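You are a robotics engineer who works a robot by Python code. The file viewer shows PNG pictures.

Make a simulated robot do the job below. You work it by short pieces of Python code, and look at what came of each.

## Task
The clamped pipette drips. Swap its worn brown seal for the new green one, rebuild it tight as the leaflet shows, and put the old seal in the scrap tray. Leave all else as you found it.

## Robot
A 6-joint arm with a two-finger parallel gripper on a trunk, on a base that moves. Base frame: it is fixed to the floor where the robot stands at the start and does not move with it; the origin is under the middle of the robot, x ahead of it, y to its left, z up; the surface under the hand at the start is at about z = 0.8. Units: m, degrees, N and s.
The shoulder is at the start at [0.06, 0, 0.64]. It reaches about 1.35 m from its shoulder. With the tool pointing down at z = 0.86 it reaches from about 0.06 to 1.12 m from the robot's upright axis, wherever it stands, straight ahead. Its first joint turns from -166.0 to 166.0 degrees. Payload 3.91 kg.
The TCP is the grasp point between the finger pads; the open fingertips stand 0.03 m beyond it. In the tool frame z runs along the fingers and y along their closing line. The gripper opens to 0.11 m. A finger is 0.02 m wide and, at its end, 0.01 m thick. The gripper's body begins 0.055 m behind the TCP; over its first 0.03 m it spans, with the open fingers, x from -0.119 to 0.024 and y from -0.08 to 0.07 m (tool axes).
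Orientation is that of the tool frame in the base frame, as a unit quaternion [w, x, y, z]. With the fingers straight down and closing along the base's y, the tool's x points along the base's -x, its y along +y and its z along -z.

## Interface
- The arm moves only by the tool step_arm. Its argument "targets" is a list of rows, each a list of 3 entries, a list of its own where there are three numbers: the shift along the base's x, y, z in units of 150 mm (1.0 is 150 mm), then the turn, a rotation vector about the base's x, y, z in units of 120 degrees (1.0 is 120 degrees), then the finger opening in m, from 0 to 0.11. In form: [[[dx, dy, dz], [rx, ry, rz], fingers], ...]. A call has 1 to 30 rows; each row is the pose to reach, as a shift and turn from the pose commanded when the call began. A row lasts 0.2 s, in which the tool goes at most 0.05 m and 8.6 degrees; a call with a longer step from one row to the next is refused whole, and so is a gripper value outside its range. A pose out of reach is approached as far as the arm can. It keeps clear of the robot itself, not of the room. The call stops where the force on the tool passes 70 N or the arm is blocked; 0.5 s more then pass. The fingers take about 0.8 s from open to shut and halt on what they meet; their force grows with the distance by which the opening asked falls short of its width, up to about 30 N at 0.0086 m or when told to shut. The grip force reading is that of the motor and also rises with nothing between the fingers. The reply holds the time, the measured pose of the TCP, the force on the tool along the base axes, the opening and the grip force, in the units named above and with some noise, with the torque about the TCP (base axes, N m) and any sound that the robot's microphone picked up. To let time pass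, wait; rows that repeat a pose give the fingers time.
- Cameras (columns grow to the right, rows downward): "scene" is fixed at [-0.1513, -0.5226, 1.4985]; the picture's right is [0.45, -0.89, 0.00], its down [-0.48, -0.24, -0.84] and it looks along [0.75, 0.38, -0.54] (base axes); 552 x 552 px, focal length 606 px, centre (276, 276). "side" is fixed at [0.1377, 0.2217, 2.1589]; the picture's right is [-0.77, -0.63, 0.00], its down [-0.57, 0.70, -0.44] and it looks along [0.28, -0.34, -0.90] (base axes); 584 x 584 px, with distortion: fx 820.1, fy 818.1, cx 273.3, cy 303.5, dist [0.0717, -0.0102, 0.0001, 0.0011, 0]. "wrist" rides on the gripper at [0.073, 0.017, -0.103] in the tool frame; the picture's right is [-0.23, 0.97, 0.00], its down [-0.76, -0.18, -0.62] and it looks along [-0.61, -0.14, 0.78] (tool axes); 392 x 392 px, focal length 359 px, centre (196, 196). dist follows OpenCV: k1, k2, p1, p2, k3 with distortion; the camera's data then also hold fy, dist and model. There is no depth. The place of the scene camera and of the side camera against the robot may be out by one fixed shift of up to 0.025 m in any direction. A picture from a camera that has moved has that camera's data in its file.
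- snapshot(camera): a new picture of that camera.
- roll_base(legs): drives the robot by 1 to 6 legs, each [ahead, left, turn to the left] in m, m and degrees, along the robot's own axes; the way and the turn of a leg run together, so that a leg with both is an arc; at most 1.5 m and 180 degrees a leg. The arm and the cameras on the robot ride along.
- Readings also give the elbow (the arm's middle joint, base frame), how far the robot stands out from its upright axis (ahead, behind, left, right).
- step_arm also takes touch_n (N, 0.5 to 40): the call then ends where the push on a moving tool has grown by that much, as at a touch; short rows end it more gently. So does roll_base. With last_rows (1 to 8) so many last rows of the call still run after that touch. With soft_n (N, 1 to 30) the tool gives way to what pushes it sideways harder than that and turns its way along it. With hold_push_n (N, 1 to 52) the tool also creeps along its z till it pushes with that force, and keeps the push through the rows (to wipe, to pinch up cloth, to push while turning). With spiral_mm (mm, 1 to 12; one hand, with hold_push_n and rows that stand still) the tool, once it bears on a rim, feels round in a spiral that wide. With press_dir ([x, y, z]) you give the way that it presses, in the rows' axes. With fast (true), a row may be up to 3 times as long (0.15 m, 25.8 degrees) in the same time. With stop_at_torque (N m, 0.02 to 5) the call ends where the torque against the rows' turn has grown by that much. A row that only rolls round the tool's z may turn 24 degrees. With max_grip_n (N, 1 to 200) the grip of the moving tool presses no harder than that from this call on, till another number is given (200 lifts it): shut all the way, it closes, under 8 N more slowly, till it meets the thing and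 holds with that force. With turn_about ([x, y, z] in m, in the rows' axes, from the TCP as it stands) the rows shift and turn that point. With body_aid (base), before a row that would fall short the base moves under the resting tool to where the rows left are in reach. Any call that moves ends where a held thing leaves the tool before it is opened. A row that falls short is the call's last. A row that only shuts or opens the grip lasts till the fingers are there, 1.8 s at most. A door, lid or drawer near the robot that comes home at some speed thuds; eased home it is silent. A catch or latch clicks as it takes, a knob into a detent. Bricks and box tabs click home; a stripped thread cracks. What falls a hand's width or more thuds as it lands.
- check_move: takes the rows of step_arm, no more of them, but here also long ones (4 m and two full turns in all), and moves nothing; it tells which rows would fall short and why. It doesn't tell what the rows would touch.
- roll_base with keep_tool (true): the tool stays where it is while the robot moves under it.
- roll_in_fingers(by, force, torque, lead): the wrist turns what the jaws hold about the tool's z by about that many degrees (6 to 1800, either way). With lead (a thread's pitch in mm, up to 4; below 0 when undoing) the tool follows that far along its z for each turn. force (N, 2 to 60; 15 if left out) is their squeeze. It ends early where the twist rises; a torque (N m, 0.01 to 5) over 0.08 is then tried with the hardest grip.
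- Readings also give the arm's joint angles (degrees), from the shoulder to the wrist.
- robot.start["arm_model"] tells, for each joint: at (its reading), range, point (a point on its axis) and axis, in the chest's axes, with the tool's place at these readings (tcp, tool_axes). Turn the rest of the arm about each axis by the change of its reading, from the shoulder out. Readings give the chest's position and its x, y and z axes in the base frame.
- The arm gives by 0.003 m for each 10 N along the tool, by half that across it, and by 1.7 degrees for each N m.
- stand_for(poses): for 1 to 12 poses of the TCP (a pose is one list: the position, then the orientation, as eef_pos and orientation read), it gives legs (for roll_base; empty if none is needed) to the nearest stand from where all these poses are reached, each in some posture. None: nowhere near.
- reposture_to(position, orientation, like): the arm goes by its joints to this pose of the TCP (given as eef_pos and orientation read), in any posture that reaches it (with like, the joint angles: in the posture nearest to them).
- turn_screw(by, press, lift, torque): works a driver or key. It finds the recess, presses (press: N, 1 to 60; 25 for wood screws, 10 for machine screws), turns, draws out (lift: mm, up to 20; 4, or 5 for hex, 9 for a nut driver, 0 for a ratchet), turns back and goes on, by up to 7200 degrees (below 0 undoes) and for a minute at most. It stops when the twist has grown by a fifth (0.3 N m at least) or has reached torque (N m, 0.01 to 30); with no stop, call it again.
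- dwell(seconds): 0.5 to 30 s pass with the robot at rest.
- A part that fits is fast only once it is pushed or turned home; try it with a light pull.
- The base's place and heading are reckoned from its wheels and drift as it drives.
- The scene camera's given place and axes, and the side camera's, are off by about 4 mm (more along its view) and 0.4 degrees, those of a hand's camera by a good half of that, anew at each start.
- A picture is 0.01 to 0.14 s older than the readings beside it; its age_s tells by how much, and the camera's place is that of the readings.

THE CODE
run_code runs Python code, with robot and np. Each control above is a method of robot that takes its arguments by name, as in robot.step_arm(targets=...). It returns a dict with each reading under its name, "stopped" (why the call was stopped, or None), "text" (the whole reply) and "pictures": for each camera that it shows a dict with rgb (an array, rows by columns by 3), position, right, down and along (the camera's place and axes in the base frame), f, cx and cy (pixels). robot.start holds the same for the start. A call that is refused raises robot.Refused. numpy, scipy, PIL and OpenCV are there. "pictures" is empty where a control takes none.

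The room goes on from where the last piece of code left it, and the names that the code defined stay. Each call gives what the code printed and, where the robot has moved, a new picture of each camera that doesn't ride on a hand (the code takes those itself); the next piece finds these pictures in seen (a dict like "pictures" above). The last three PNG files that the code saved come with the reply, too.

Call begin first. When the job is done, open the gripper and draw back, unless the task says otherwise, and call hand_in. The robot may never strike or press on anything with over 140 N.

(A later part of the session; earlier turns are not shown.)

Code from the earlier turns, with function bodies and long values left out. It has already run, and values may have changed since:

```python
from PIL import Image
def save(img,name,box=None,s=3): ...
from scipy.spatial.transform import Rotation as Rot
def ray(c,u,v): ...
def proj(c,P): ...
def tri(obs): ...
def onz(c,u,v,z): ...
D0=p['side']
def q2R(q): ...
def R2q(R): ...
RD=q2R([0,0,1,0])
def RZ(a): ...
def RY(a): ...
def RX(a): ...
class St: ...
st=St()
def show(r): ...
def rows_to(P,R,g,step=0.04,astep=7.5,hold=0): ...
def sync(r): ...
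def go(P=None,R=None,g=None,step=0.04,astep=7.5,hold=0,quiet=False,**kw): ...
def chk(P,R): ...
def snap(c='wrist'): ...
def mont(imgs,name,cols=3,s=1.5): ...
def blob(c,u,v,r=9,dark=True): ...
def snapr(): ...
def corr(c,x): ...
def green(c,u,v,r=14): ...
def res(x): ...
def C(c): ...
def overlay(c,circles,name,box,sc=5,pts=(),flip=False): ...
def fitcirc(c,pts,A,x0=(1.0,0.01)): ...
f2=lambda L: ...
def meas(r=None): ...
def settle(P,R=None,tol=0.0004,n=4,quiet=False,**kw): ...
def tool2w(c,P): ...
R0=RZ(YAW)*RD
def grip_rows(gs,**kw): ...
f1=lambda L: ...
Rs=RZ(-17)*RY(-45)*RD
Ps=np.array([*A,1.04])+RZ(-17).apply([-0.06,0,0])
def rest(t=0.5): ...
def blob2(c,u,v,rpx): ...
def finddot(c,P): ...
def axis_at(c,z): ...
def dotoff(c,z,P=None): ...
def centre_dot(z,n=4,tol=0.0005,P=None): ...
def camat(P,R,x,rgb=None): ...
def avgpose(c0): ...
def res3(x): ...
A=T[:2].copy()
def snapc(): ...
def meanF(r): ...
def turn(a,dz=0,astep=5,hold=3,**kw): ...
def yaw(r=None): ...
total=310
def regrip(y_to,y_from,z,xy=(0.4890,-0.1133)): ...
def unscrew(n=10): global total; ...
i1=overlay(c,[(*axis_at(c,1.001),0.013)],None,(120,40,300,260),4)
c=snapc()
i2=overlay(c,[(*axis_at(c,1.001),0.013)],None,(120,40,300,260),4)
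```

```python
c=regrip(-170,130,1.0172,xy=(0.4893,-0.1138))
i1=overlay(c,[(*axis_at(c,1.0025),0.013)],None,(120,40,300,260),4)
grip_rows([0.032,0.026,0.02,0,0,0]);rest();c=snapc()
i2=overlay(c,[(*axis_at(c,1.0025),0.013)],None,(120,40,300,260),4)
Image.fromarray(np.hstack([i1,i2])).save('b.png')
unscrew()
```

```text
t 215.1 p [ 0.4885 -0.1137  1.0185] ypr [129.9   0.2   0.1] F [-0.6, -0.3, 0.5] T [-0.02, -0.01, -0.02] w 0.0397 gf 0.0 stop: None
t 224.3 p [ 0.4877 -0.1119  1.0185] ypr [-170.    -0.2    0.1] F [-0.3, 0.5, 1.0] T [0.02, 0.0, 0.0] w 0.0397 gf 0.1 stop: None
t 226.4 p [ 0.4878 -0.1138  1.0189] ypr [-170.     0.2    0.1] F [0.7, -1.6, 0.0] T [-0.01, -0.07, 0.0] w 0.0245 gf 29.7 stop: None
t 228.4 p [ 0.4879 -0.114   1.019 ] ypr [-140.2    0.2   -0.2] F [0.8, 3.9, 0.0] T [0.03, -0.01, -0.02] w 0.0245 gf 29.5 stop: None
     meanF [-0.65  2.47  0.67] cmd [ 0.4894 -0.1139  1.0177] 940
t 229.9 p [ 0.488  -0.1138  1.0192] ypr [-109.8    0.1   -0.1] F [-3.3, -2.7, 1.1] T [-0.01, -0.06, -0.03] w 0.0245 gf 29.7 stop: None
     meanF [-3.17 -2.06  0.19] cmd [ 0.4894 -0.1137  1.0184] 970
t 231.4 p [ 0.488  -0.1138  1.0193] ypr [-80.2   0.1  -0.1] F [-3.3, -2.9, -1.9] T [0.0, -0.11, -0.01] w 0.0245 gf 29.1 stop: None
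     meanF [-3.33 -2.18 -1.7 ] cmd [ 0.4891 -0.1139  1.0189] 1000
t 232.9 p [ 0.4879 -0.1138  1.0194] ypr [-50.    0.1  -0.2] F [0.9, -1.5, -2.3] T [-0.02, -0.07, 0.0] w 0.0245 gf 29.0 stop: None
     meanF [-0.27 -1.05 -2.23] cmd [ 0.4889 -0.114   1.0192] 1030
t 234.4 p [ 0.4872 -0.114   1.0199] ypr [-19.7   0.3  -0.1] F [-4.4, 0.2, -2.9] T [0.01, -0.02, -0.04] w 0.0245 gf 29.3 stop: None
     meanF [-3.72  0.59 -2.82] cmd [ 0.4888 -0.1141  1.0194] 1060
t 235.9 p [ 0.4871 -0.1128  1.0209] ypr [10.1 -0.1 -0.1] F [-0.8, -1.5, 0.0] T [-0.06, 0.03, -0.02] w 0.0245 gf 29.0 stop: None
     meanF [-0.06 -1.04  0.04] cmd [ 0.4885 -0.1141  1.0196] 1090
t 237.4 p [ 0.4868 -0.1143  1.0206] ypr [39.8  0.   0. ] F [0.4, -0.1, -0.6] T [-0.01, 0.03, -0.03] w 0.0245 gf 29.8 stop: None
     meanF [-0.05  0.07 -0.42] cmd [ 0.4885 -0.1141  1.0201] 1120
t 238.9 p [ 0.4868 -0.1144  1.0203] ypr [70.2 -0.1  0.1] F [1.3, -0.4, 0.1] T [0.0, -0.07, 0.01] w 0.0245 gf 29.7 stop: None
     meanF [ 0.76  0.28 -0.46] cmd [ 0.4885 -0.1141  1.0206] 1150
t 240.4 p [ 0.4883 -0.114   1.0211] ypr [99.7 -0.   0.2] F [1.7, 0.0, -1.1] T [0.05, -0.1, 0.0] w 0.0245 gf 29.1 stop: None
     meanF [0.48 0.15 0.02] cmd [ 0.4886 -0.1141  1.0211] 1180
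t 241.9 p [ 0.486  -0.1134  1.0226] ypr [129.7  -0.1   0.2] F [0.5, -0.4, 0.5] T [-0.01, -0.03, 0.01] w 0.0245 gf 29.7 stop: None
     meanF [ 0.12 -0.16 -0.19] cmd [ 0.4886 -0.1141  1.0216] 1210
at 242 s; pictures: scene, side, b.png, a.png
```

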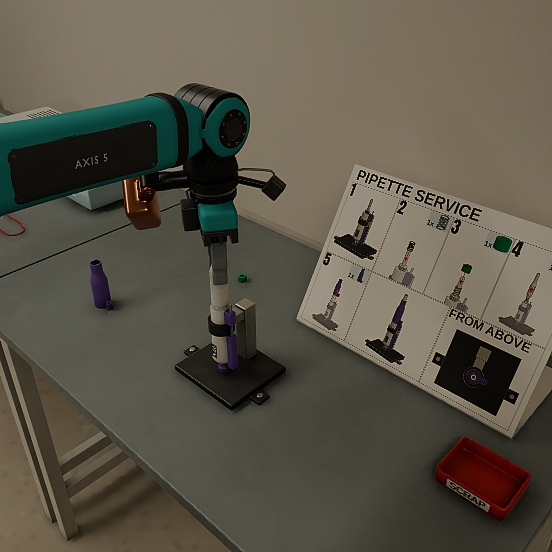

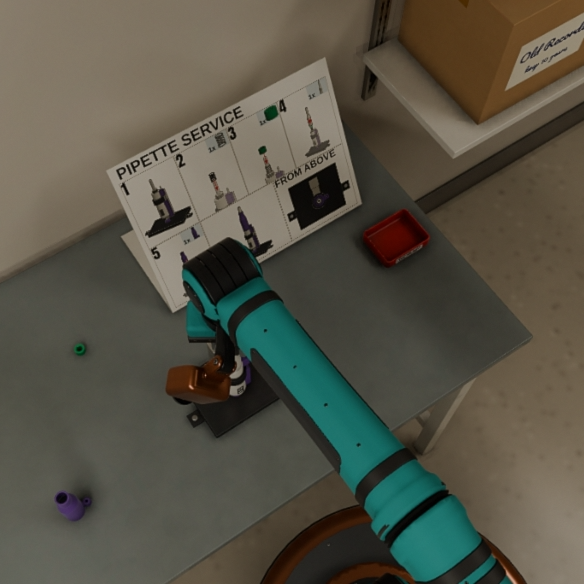

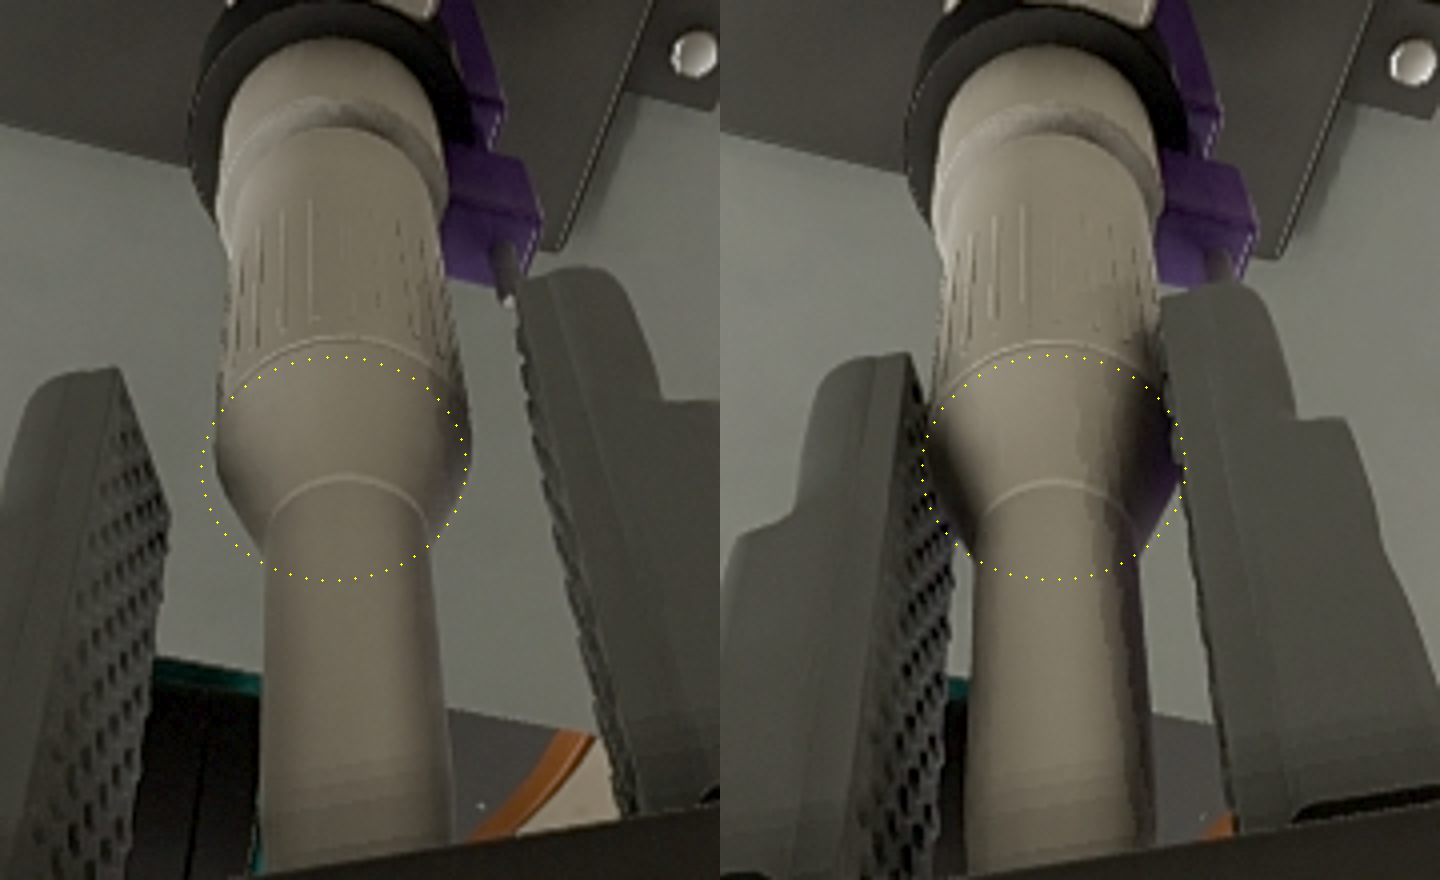

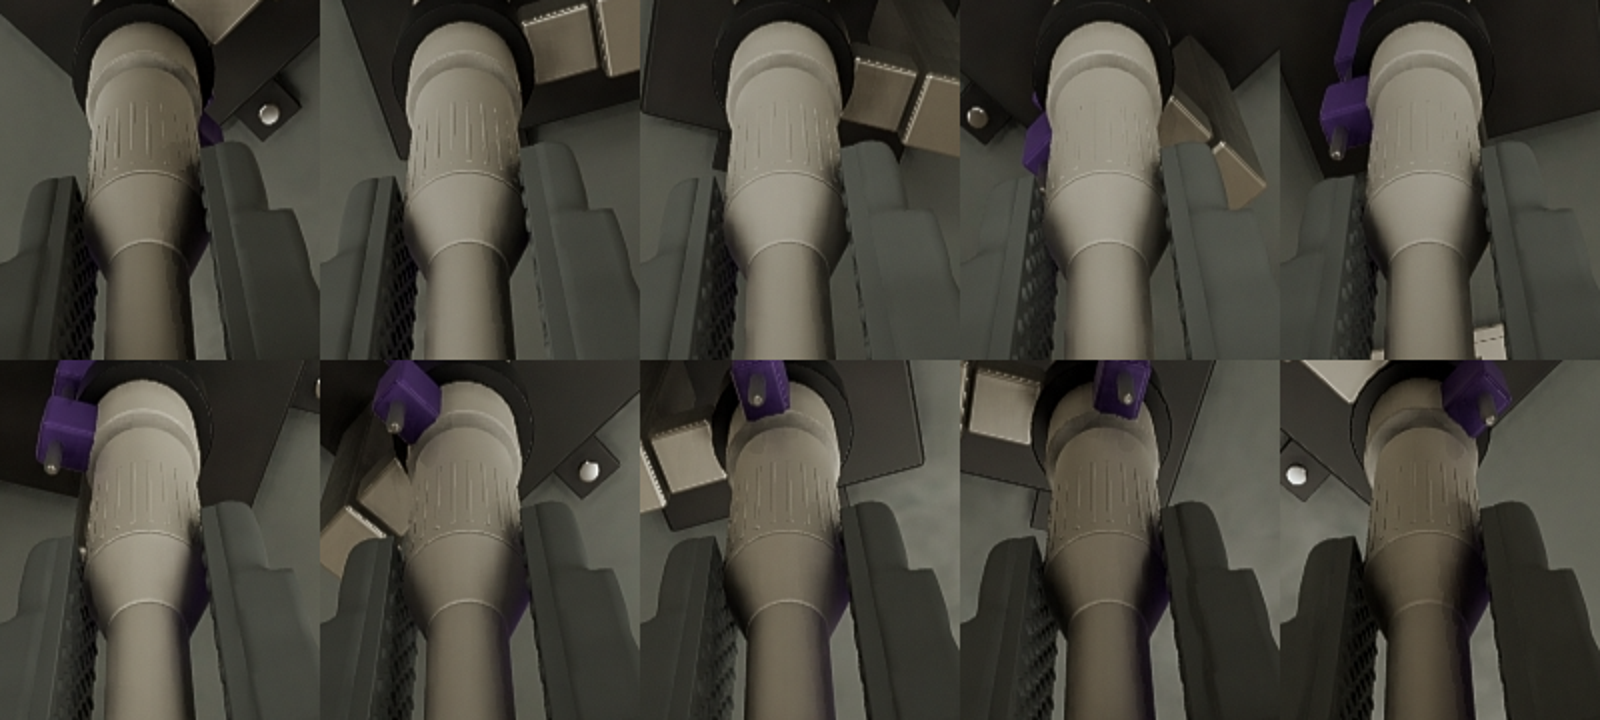

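```python
UI=[]
for dz in [0.006,0.012,0.015,0.015,0.02,0.02]:
    r=go(st.p+[0,0,dz],step=0.002,hold=1,touch_n=4);UI.append(snapc())
    if r['stopped']:break
mont([c['rgb'][0:160,130:290] for c in UI],'a.png',3,3)
sc=snap('scene');save(sc['rgb'],'b.png',(180,200,270,340),8)
```

```text
t 242.9 p [ 0.4863 -0.1133  1.0275] ypr [129.6  -0.1   0.2] F [-0.6, -0.5, 0.0] T [-0.04, -0.01, 0.03] w 0.0245 gf 29.2 stop: None
t 244.6 p [ 0.4872 -0.1135  1.0417] ypr [129.6  -0.1   0.2] F [0.9, -0.2, -0.2] T [-0.01, -0.01, 0.0] w 0.0245 gf 30.0 stop: None
t 246.6 p [ 0.4886 -0.1129  1.0547] ypr [129.6  -0.1   0.2] F [0.2, -0.2, -0.2] T [0.03, 0.01, -0.02] w 0.0245 gf 29.8 stop: None
t 248.6 p [ 0.4877 -0.1128  1.0712] ypr [129.6  -0.1   0.2] F [-0.7, 0.4, -0.4] T [-0.04, -0.01, 0.01] w 0.0245 gf 28.5 stop: None
t 251.2 p [ 0.4879 -0.1129  1.0904] ypr [129.6  -0.1   0.2] F [0.5, -0.7, 0.0] T [-0.01, 0.01, 0.0] w 0.0245 gf 29.0 stop: None
t 253.6 p [ 0.4877 -0.114   1.1111] ypr [129.6  -0.1   0.2] F [-0.2, 0.2, -0.4] T [-0.02, 0.04, -0.02] w 0.0245 gf 29.3 stop: None
at 254 s; pictures: scene, side, a.png, b.png
```

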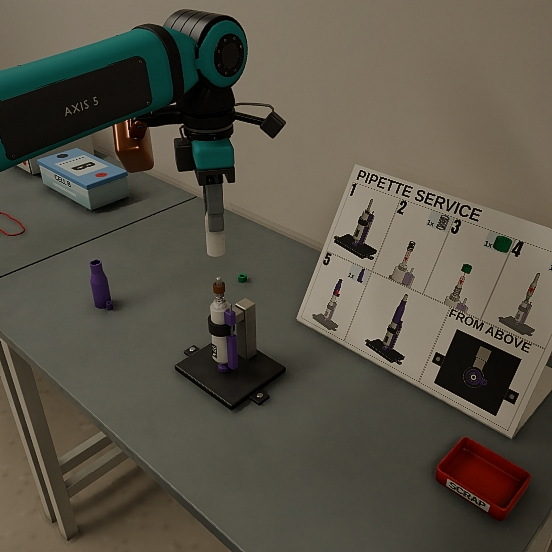

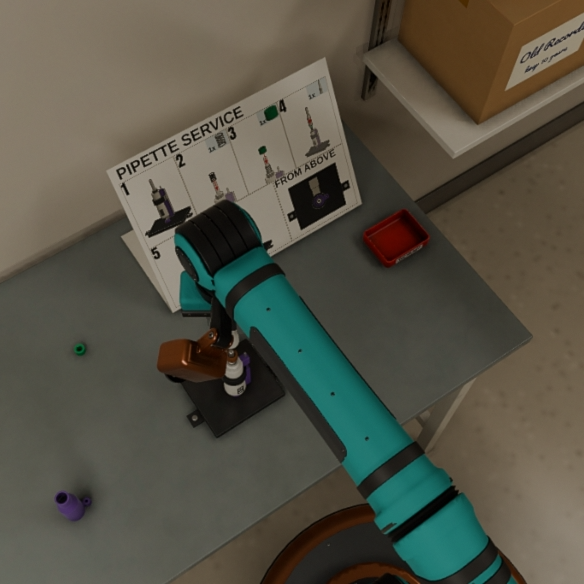

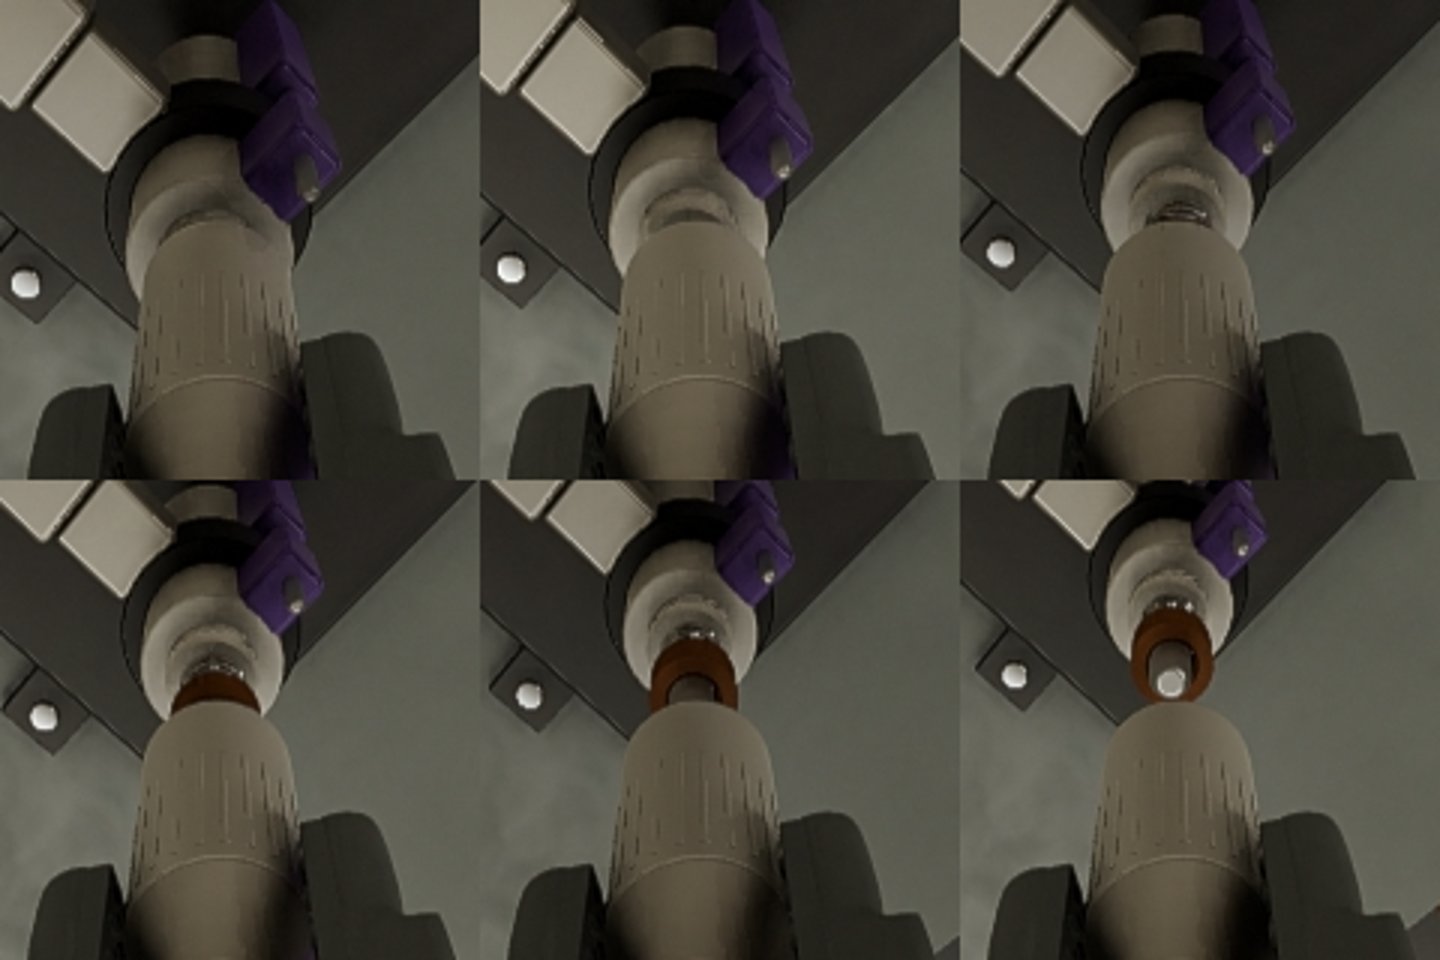

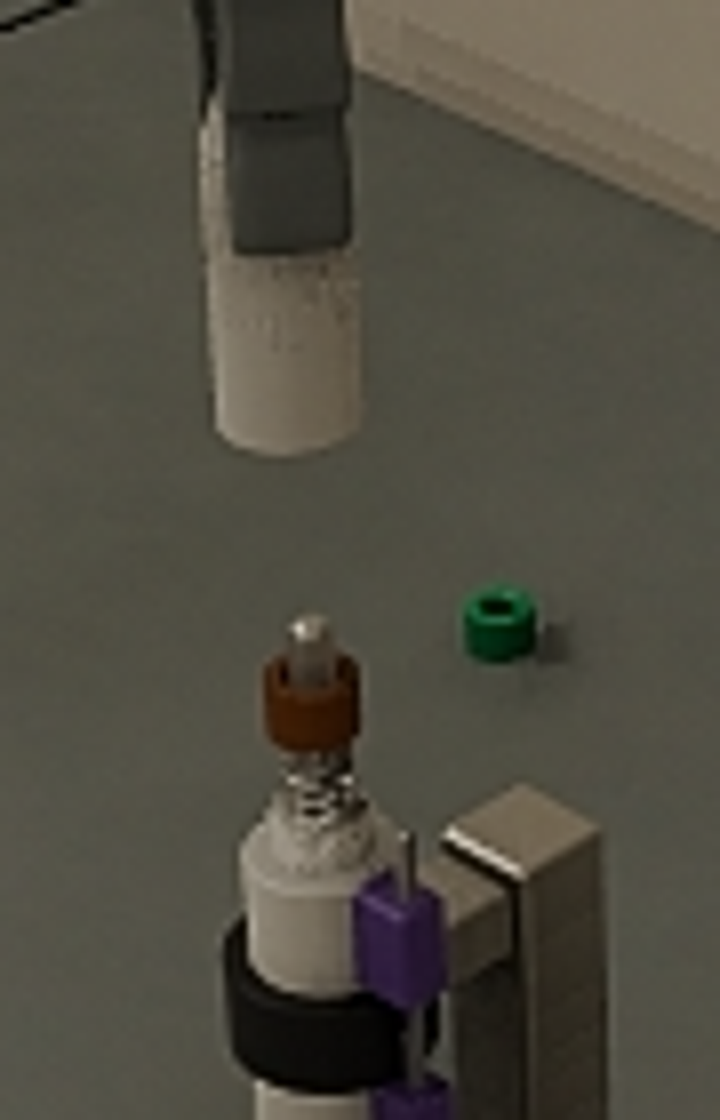

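```python
SHREF=UI
R130=RZ(130)*RD
go([0.50,0.075,1.11],R130,step=0.025)
go([0.50,0.075,0.90],step=0.025,hold=2)
rest();c=snapc();show(st.r)
r=go([0.50,0.075,0.86],step=0.0015,touch_n=2.5)
c2=snapc()
mont([c['rgb'][0:240,100:300],c2['rgb'][0:240,100:300]],'a.png',2,3)
```

```text
t 256.1 p [0.5016 0.0732 1.1096] ypr [129.6  -0.1   0.2] F [-0.7, 0.0, -0.4] T [0.0, -0.02, -0.02] w 0.0245 gf 29.7 stop: None
t 258.4 p [0.4974 0.0749 0.9035] ypr [129.6  -0.1   0.2] F [-0.5, 0.9, -0.1] T [0.0, 0.02, 0.01] w 0.0245 gf 29.7 stop: None
t 258.9 p [0.4973 0.0741 0.9043] ypr [129.6  -0.1   0.2] F [-0.7, 0.4, -0.2] T [0.01, -0.02, -0.02] w 0.0245 gf 29.6 stop: None
t 263.5 p [0.4981 0.074  0.8748] ypr [129.6  -0.1   0.2] F [0.6, 0.2, 0.2] T [0.01, -0.02, 0.0] w 0.0245 gf 29.2 stop: stopped in row 20: the force on the tool changed by as much as was asked; the commanded pose now lies on the row's line, as far along as the tool got
at 263 s; pictures: scene, side, a.png
```

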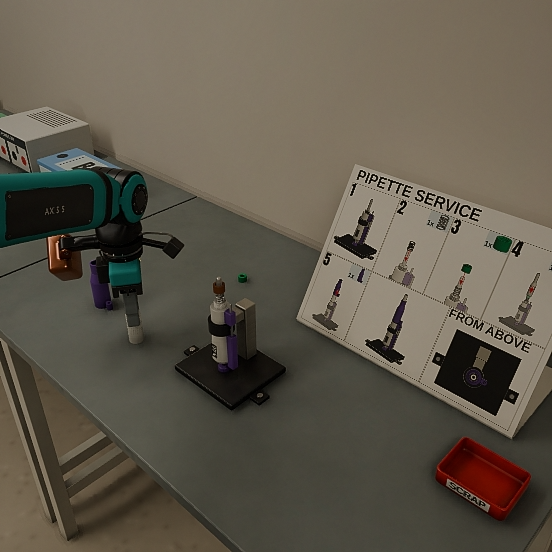

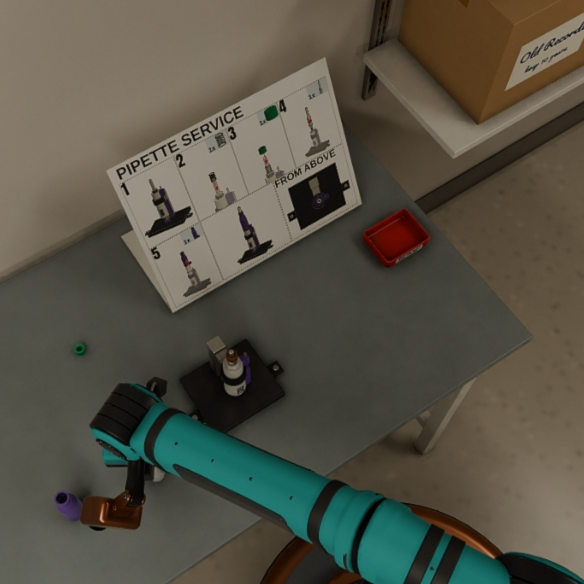

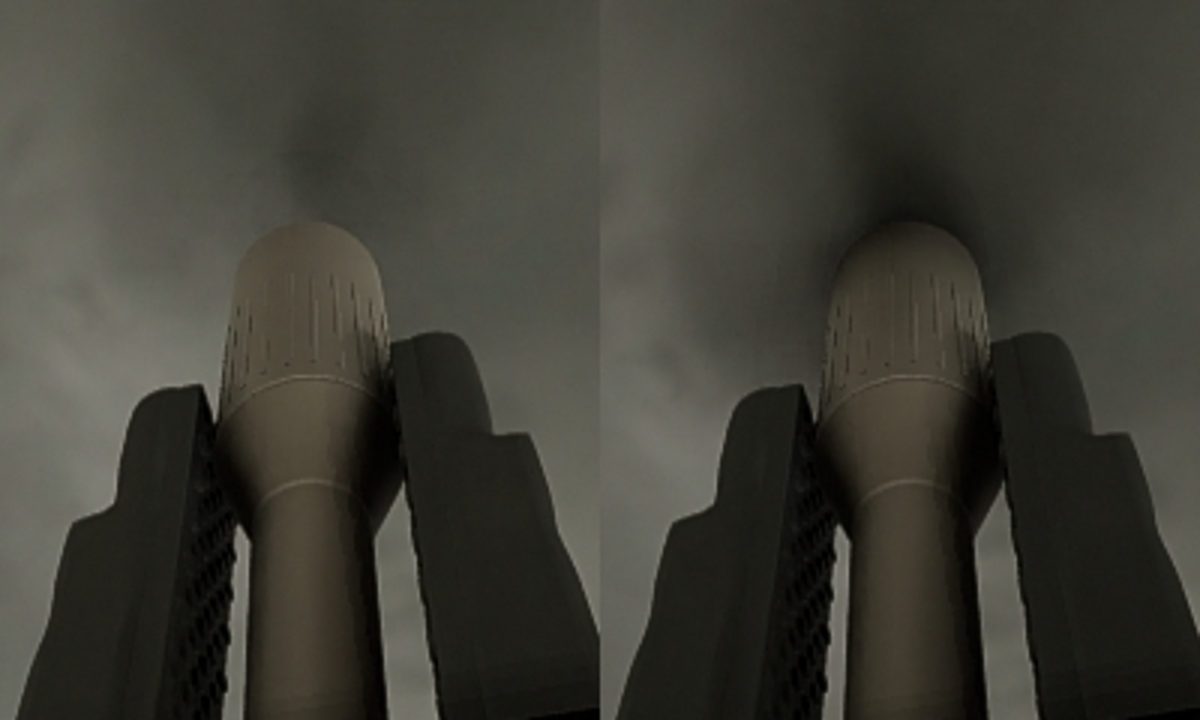

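```python
st.p[:2]=[0.50,0.075];st.R=R130;SHPARK=st.p.copy()
def go(P=None,R=None,g=None,step=0.04,astep=7.5,hold=0,quiet=False,**kw):
    P=st.p.copy() if P is None else np.array(P,float);R=st.R if R is None else R;g=st.g if g is None else g
    while True:
        rows=rows_to(P,R,g,step,astep,hold)
        last=len(rows)<=30
        if not last: rows=rows[:min(30,len(rows)-hold-1)]
        r=robot.step_arm(targets=rows,**kw);st.g=g;st.r=r
        dp=np.array(rows[-1][0])*0.15;rv=np.array(rows[-1][1])*120
        if r['stopped'] or 'out of reach' in r['text']:
            pm,Rm=meas(r)
            if "row's line" in str(r['stopped']):
                if np.linalg.norm(rv)>2: t=((Rm*st.R.inv()).as_rotvec(degrees=True)@rv)/(rv@rv)
                else: t=(pm-st.p)@dp/max(dp@dp,1e-12)
                t=np.clip(t,0,1);st.p=st.p+t*dp;st.R=Rot.from_rotvec(t*rv,degrees=True)*st.R
            else:
                sync(r);print('SYNC',r['text'])
            break
        st.p=st.p+dp;st.R=Rot.from_rotvec(rv,degrees=True)*st.R
        if last:break
    if not quiet: show(r)
    return r
grip_rows([0.02,0.024,0.028,0.034,0.045,0.045])
SHPK=snapc()
go(st.p+[0,0,0.10],step=0.015)
c2=snapc()
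go([0.50,0.075,1.10],step=0.04,quiet=True)
go([Ps[0],Ps[1],1.10],R0,g=0.11,quiet=True)
go([Ps[0],Ps[1],1.07],Rs,quiet=True)
go([Ps[0],Ps[1],1.0],Rs,hold=4);rest()
SIDE1=snapc()
overlay(SIDE1,[],'a.png',(130,20,290,220),6,pts=[[*A,z] for z in np.arange(1.01,0.925,-0.01)])
mont([SHPK['rgb'][0:240,100:300],c2['rgb'][0:240,100:300]],'b.png',2,2)
```

```text
t 265.0 p [0.4978 0.074  0.8747] ypr [130.1  -0.1   0. ] F [1.1, 0.0, 0.4] T [0.0, -0.04, -0.01] w 0.0452 gf 0.0 stop: None
t 266.9 p [0.4982 0.075  0.9749] ypr [130.1  -0.1   0. ] F [0.5, 0.3, 0.7] T [0.01, -0.02, 0.02] w 0.0452 gf 0.1 stop: None
t 276.7 p [ 0.4323 -0.0921  1.002 ] ypr [-17.3 -44.9   0.1] F [-0.3, 0.3, 0.3] T [-0.01, -0.01, 0.0] w 0.1096 gf 0.0 stop: None
at 277 s; pictures: scene, side, a.png, b.png
```

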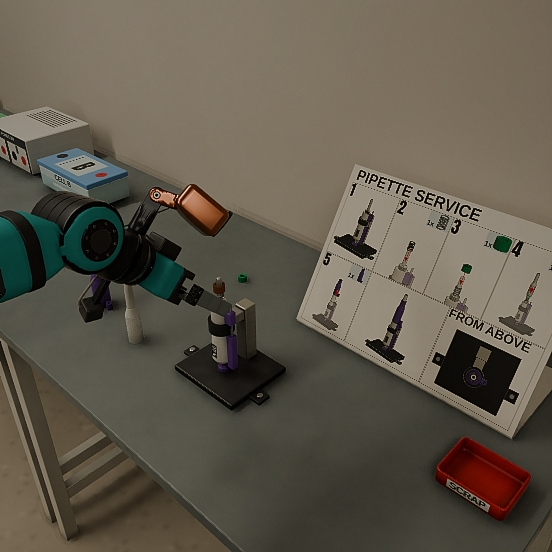

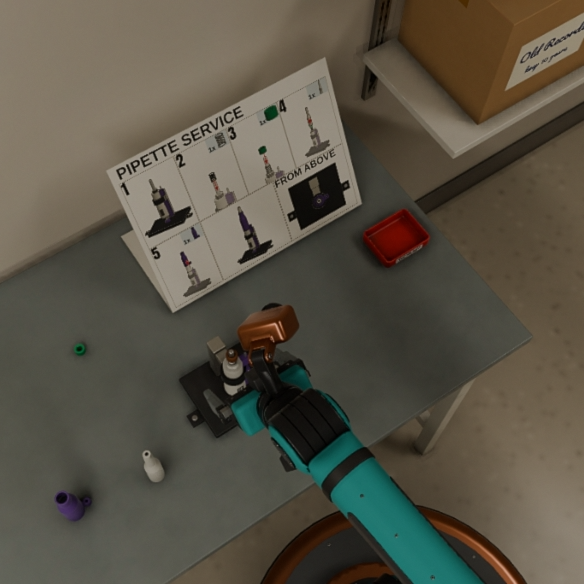

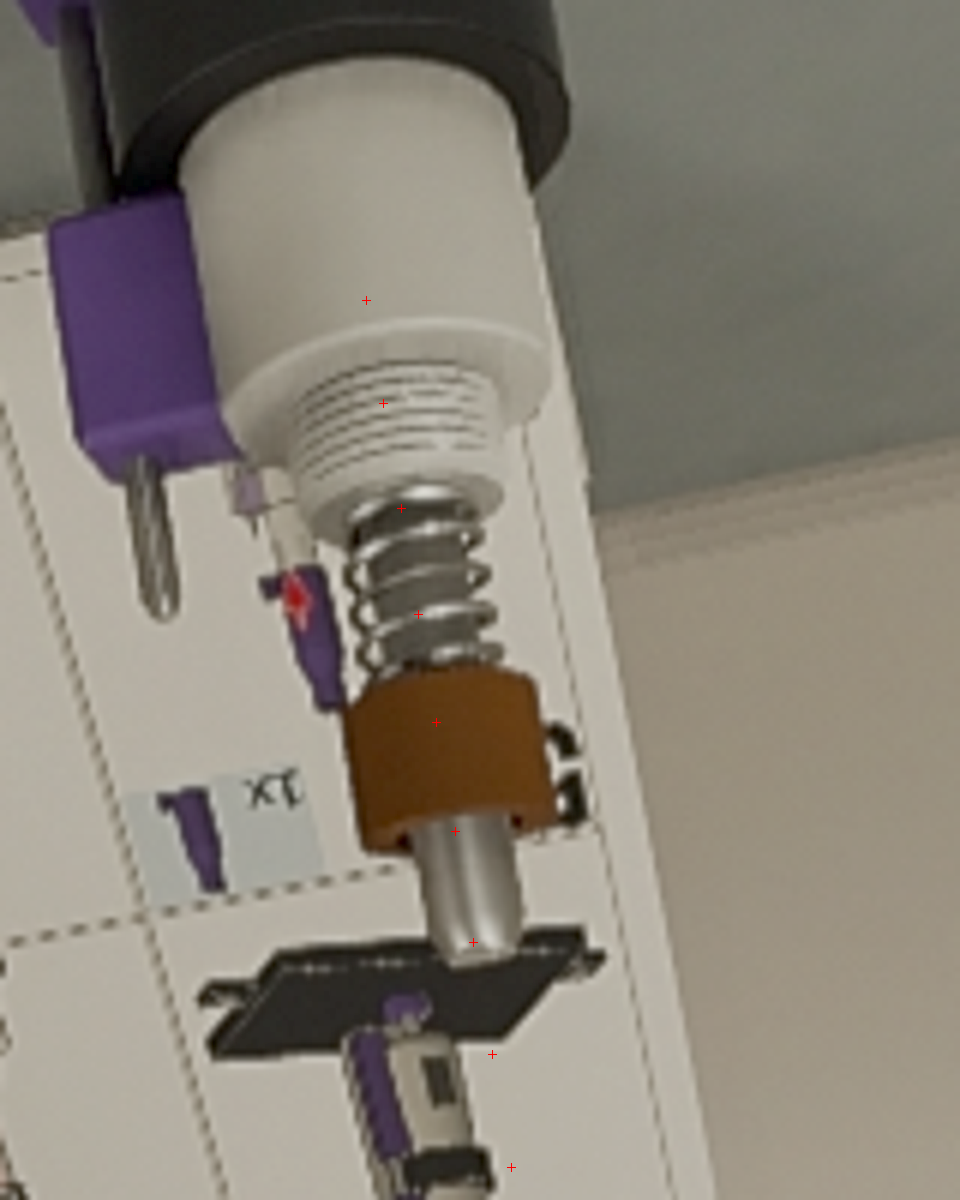

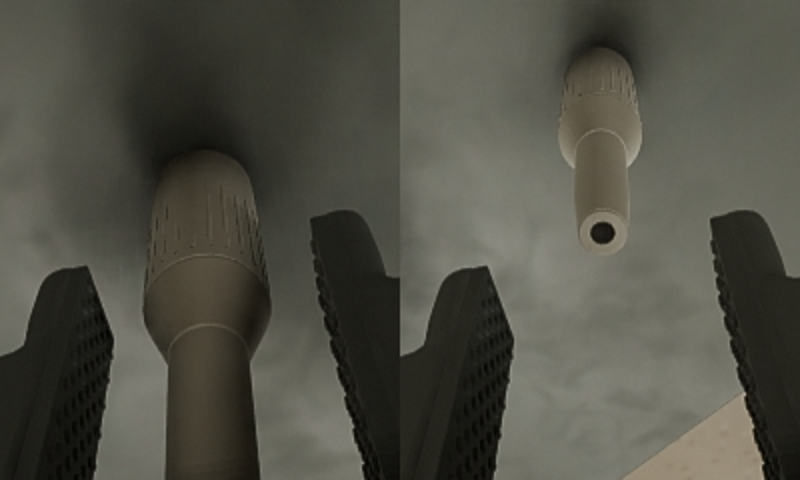

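```python
go([Ps[0],Ps[1],1.07],Rs,quiet=True)
go([Ps[0],Ps[1],1.08],R0,quiet=True)
go([0.4885,-0.1138,1.08],R0,g=0.036,quiet=True)
go([0.4885,-0.1138,1.03],step=0.015,hold=3);rest()
c=snapc();PV0=c
i1=overlay(c,[(*axis_at(c,0.980),0.009),(*axis_at(c,0.9915),0.0035)],None,(150,50,260,200),6)
go([0.4885,-0.1138,0.999],step=0.005,hold=3,touch_n=4);rest()
c=snapc();PV1=c
i2=overlay(c,[(*axis_at(c,0.980),0.009),(*axis_at(c,0.9915),0.0035)],None,(150,50,260,200),6)
Image.fromarray(np.hstack([i1,i2])).save('a.png');print(PV0['tcp'],PV1['tcp'])
```

```text
t 283.1 p [ 0.4867 -0.1127  1.0284] ypr [-17.1   0.1  -0. ] F [0.2, 0.0, 0.3] T [0.0, 0.0, 0.01] w 0.0356 gf 0.1 stop: None
t 285.8 p [ 0.4878 -0.1143  0.9996] ypr [-17.1   0.1  -0. ] F [-0.3, -0.6, 0.4] T [-0.01, 0.02, 0.01] w 0.0356 gf 0.0 stop: None
[ 0.4869 -0.113   1.0289] [ 0.488  -0.1134  0.9993]
at 286 s; pictures: scene, side, a.png
```

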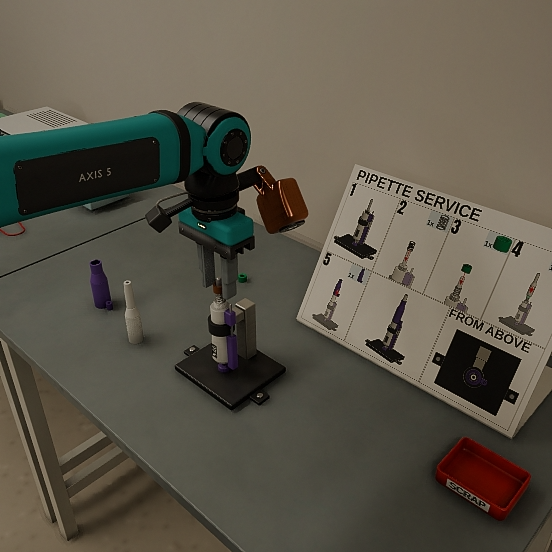

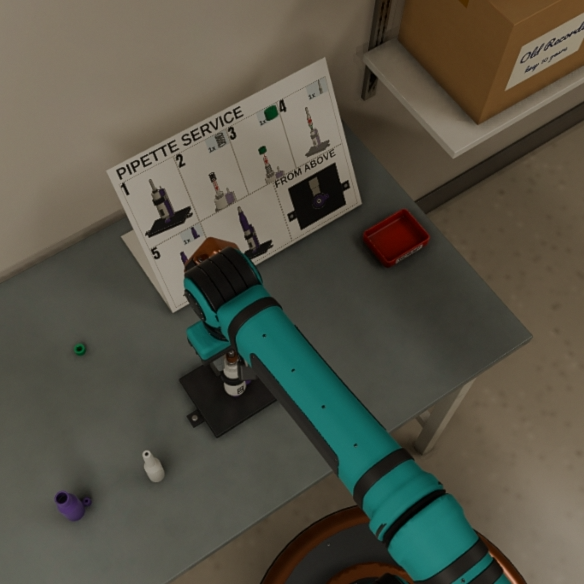

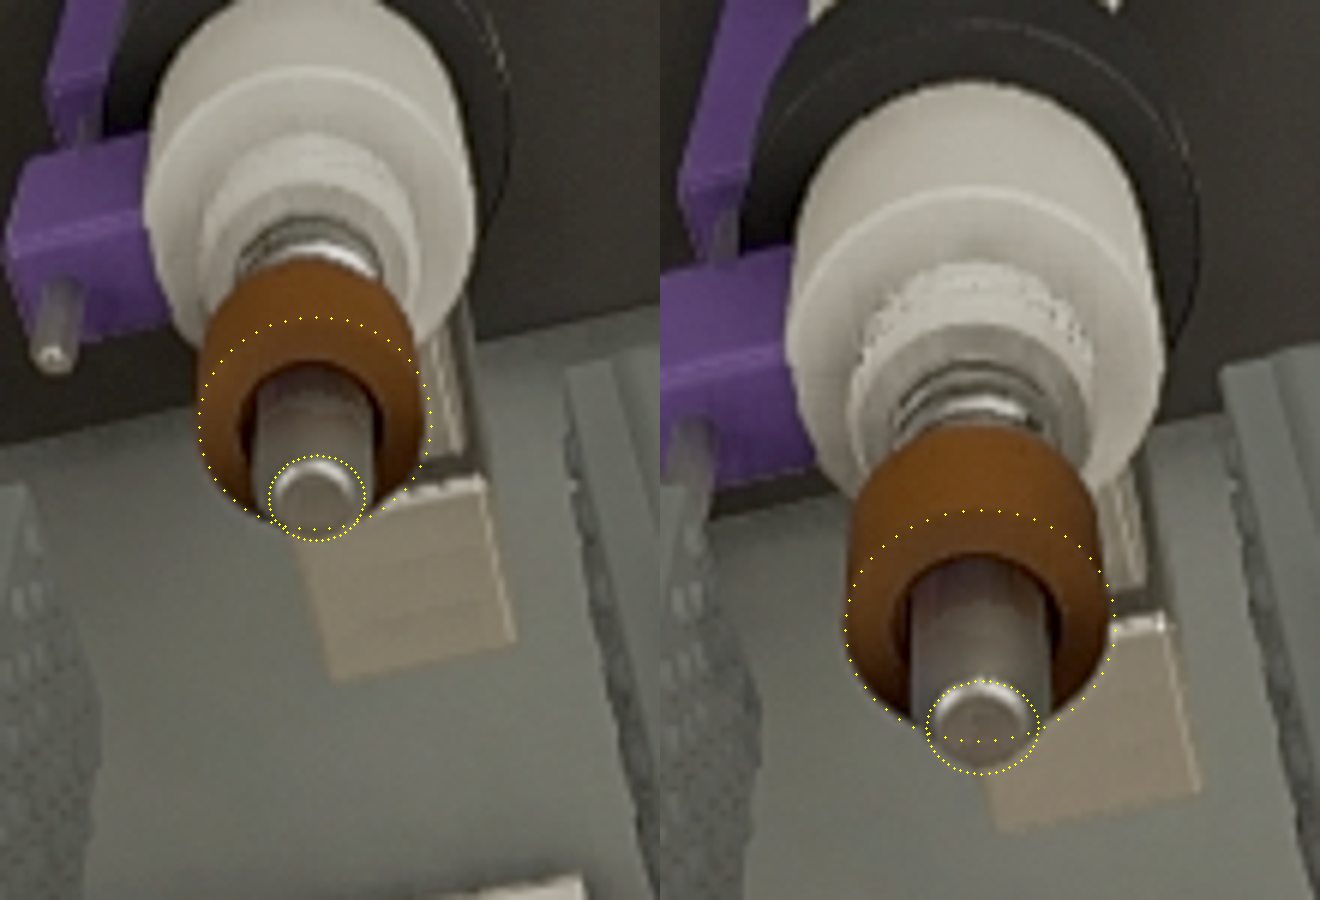

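```python
grip_rows([0.024,0.0,0,0,0,0,0],max_grip_n=10)
UI=[snapc()]
for dz in [0.008,0.012,0.01,0.02]:
    r=go(st.p+[0,0,dz],step=0.002,hold=2,touch_n=6);UI.append(snapc())
    if r['stopped']:break
SEALREF=UI
mont([c['rgb'][40:200,145:265] for c in UI],'a.png',5,2.6)
sc=snap('scene');save(sc['rgb'],'b.png',(180,220,270,340),7)
```

```text
t 288.9 p [ 0.4879 -0.114   0.9994] ypr [-17.1   0.1  -0. ] F [-0.4, -1.5, 0.2] T [0.01, 0.04, 0.05] w 0.0172 gf 9.4 stop: None
t 290.3 p [ 0.488  -0.1127  1.006 ] ypr [-17.1  -0.   -0.1] F [0.7, -1.4, -0.1] T [-0.03, 0.01, -0.01] w 0.0172 gf 8.9 stop: None
t 292.1 p [ 0.4879 -0.1137  1.0183] ypr [-17.1   0.1  -0. ] F [-0.3, -1.2, 0.0] T [0.03, -0.01, -0.02] w 0.0172 gf 8.5 stop: None
t 293.9 p [ 0.488  -0.1137  1.0288] ypr [-17.1  -0.   -0.1] F [-0.1, -0.4, -0.7] T [0.02, 0.03, -0.01] w 0.0172 gf 8.2 stop: None
t 296.5 p [ 0.4874 -0.1132  1.0499] ypr [-17.1  -0.   -0.1] F [0.4, -0.8, 0.4] T [0.0, -0.05, 0.0] w 0.0172 gf 8.2 stop: None
at 297 s; pictures: scene, side, a.png, b.png
```

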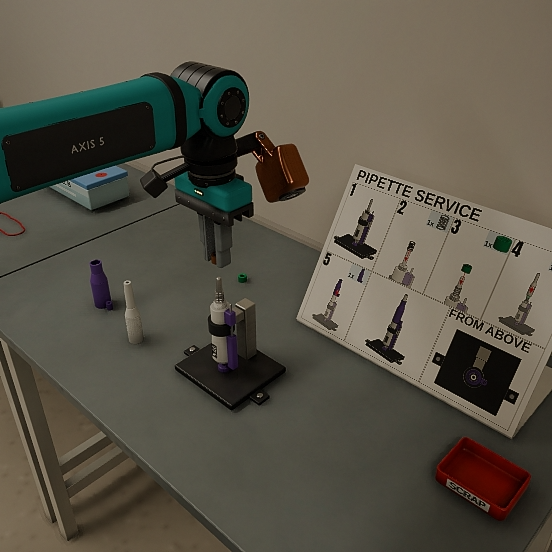

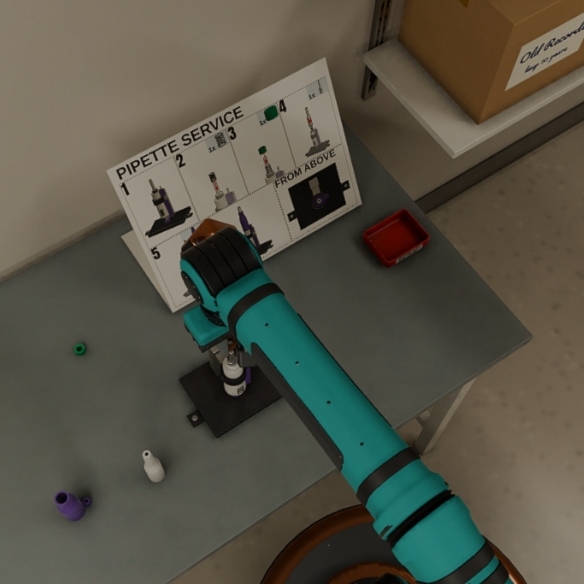

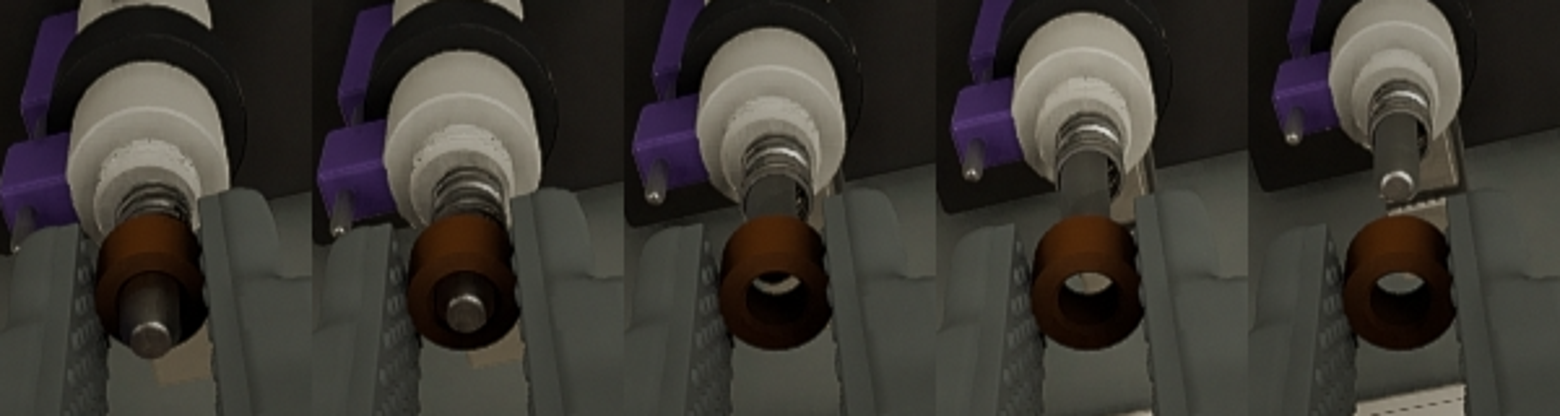

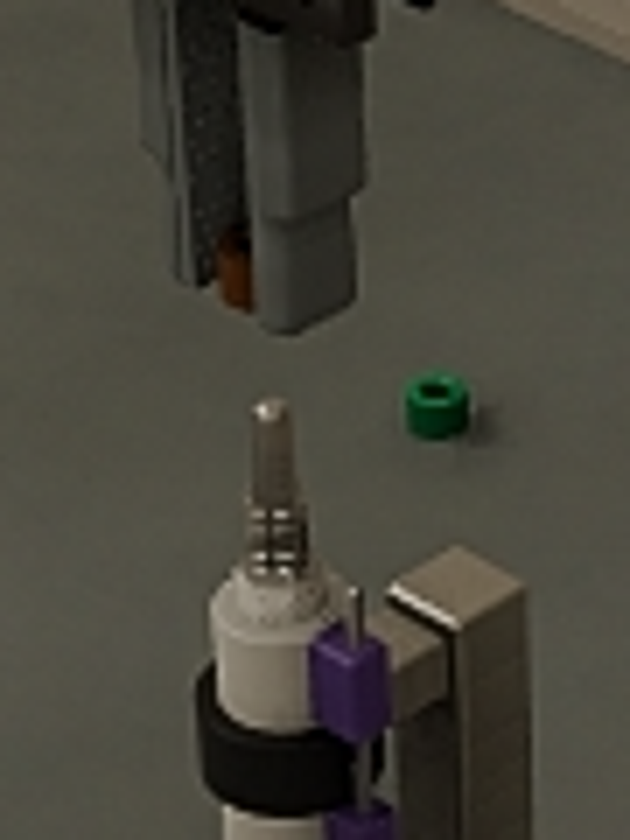

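```python
for z in (0.7,0.9,1.1): print(onz(D0,453,155,z),onz(D0,365,60,z))
go([0.47,-0.14,1.10],R0,quiet=True)
RT=RZ(73)*RD
go([0.43,-0.33,1.08],RT,step=0.03,quiet=True)
go([0.453,-0.533,1.0],RT,step=0.03,hold=2);rest()
c=snapc();TR=c
overlay(c,[],'a.png',(0,0,392,260),3,pts=[axis_at(c,0.803)])
```

```text
[ 0.5117 -0.8449  0.7   ] [ 0.8164 -0.9378  0.7   ]
[ 0.4604 -0.6987  0.9   ] [ 0.7234 -0.7788  0.9   ]
[ 0.4092 -0.5524  1.1   ] [ 0.6303 -0.6199  1.1   ]
t 302.6 p [ 0.4527 -0.5313  1.0008] ypr [72.6 -0.1  0.1] F [0.0, 1.2, -0.1] T [-0.03, -0.03, 0.01] w 0.0172 gf 8.6 stop: None
at 303 s; pictures: scene, side, a.png
```

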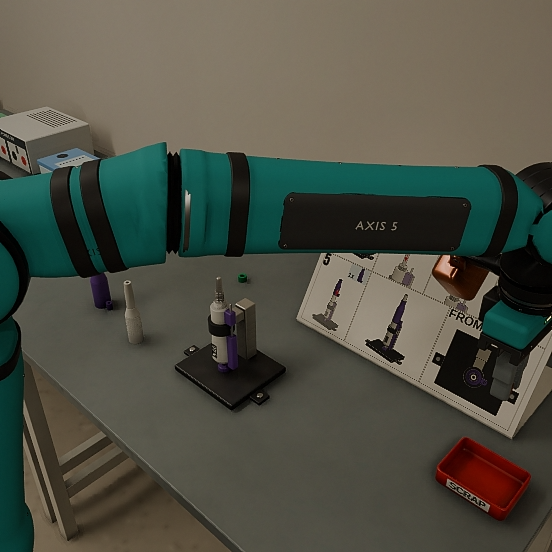

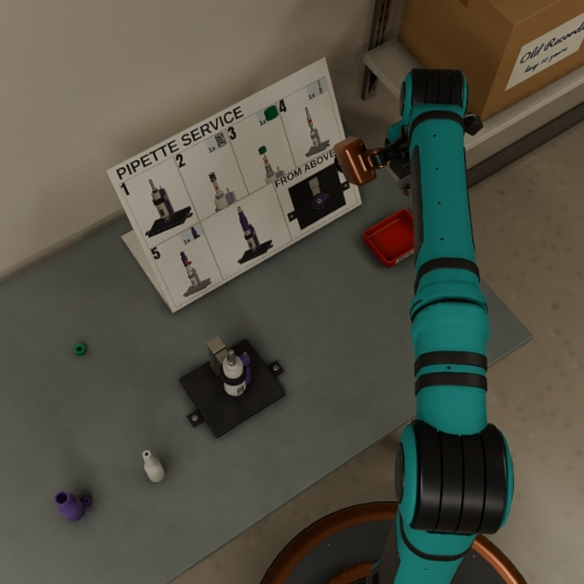

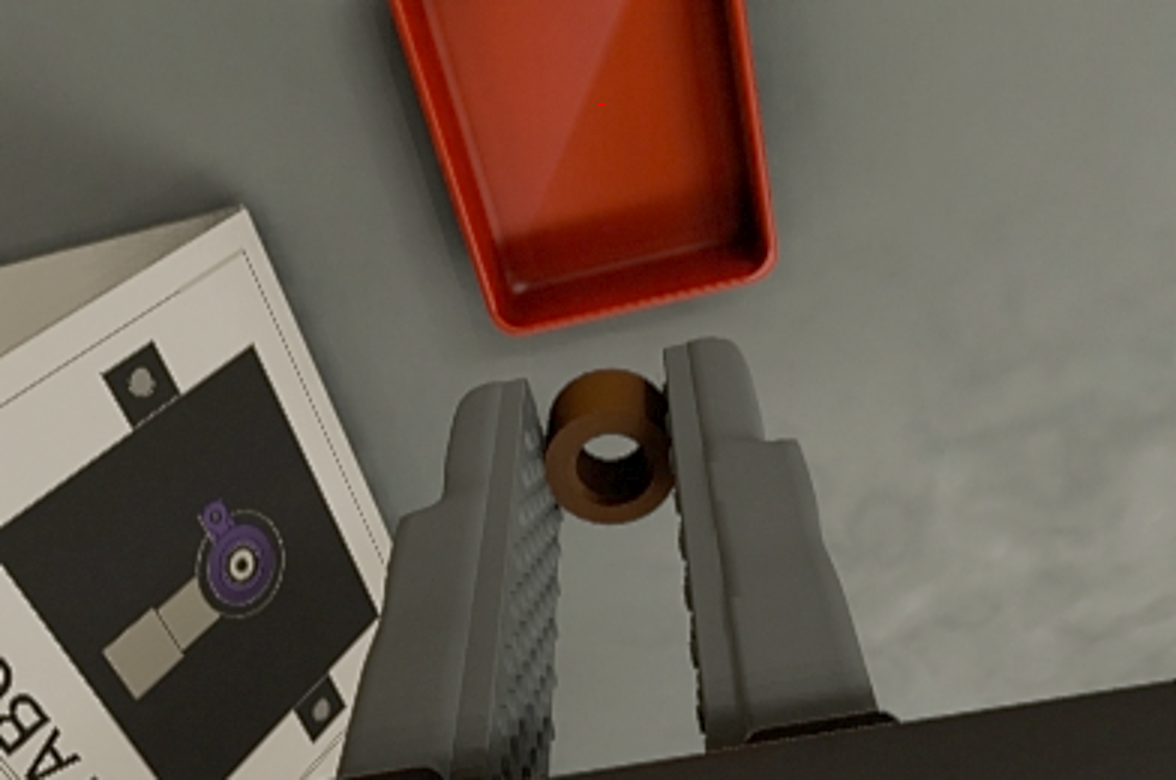

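```python
go([0.454,-0.533,0.865],RT,step=0.02,hold=2)
r=go([0.454,-0.533,0.828],step=0.0015,touch_n=2)
c1=snapc()
if r['stopped']:
    grip_rows([0.02,0.026,0.026,0.026])
    go(st.p+[0,0,0.06],step=0.01,hold=1)
c2=snapc()
mont([c1['rgb'][0:240,80:320],c2['rgb'][0:240,80:320]],'a.png',2,2.5)
```

```text
t 304.9 p [ 0.4524 -0.5334  0.8642] ypr [72.6  0.   0.2] F [0.5, 0.4, 0.1] T [-0.01, 0.02, -0.02] w 0.0172 gf 8.9 stop: None
t 310.0 p [ 0.4527 -0.5344  0.8339] ypr [72.6  0.   0.2] F [-0.4, 0.0, 1.0] T [-0.02, 0.03, 0.04] w 0.0172 gf 8.5 stop: stopped in row 23: the force on the tool changed by as much as was asked; the commanded pose now lies on the row's line, as far along as the tool got
t 310.9 p [ 0.4532 -0.5337  0.834 ] ypr [73.2  0.2  0.1] F [0.1, 0.0, 0.1] T [-0.03, 0.03, 0.02] w 0.0255 gf 0.0 stop: None
t 312.6 p [ 0.4513 -0.5337  0.8929] ypr [73.2  0.1  0.2] F [0.7, -0.2, -0.2] T [0.0, 0.02, 0.03] w 0.0255 gf 0.0 stop: None
at 313 s; pictures: scene, side, a.png
```

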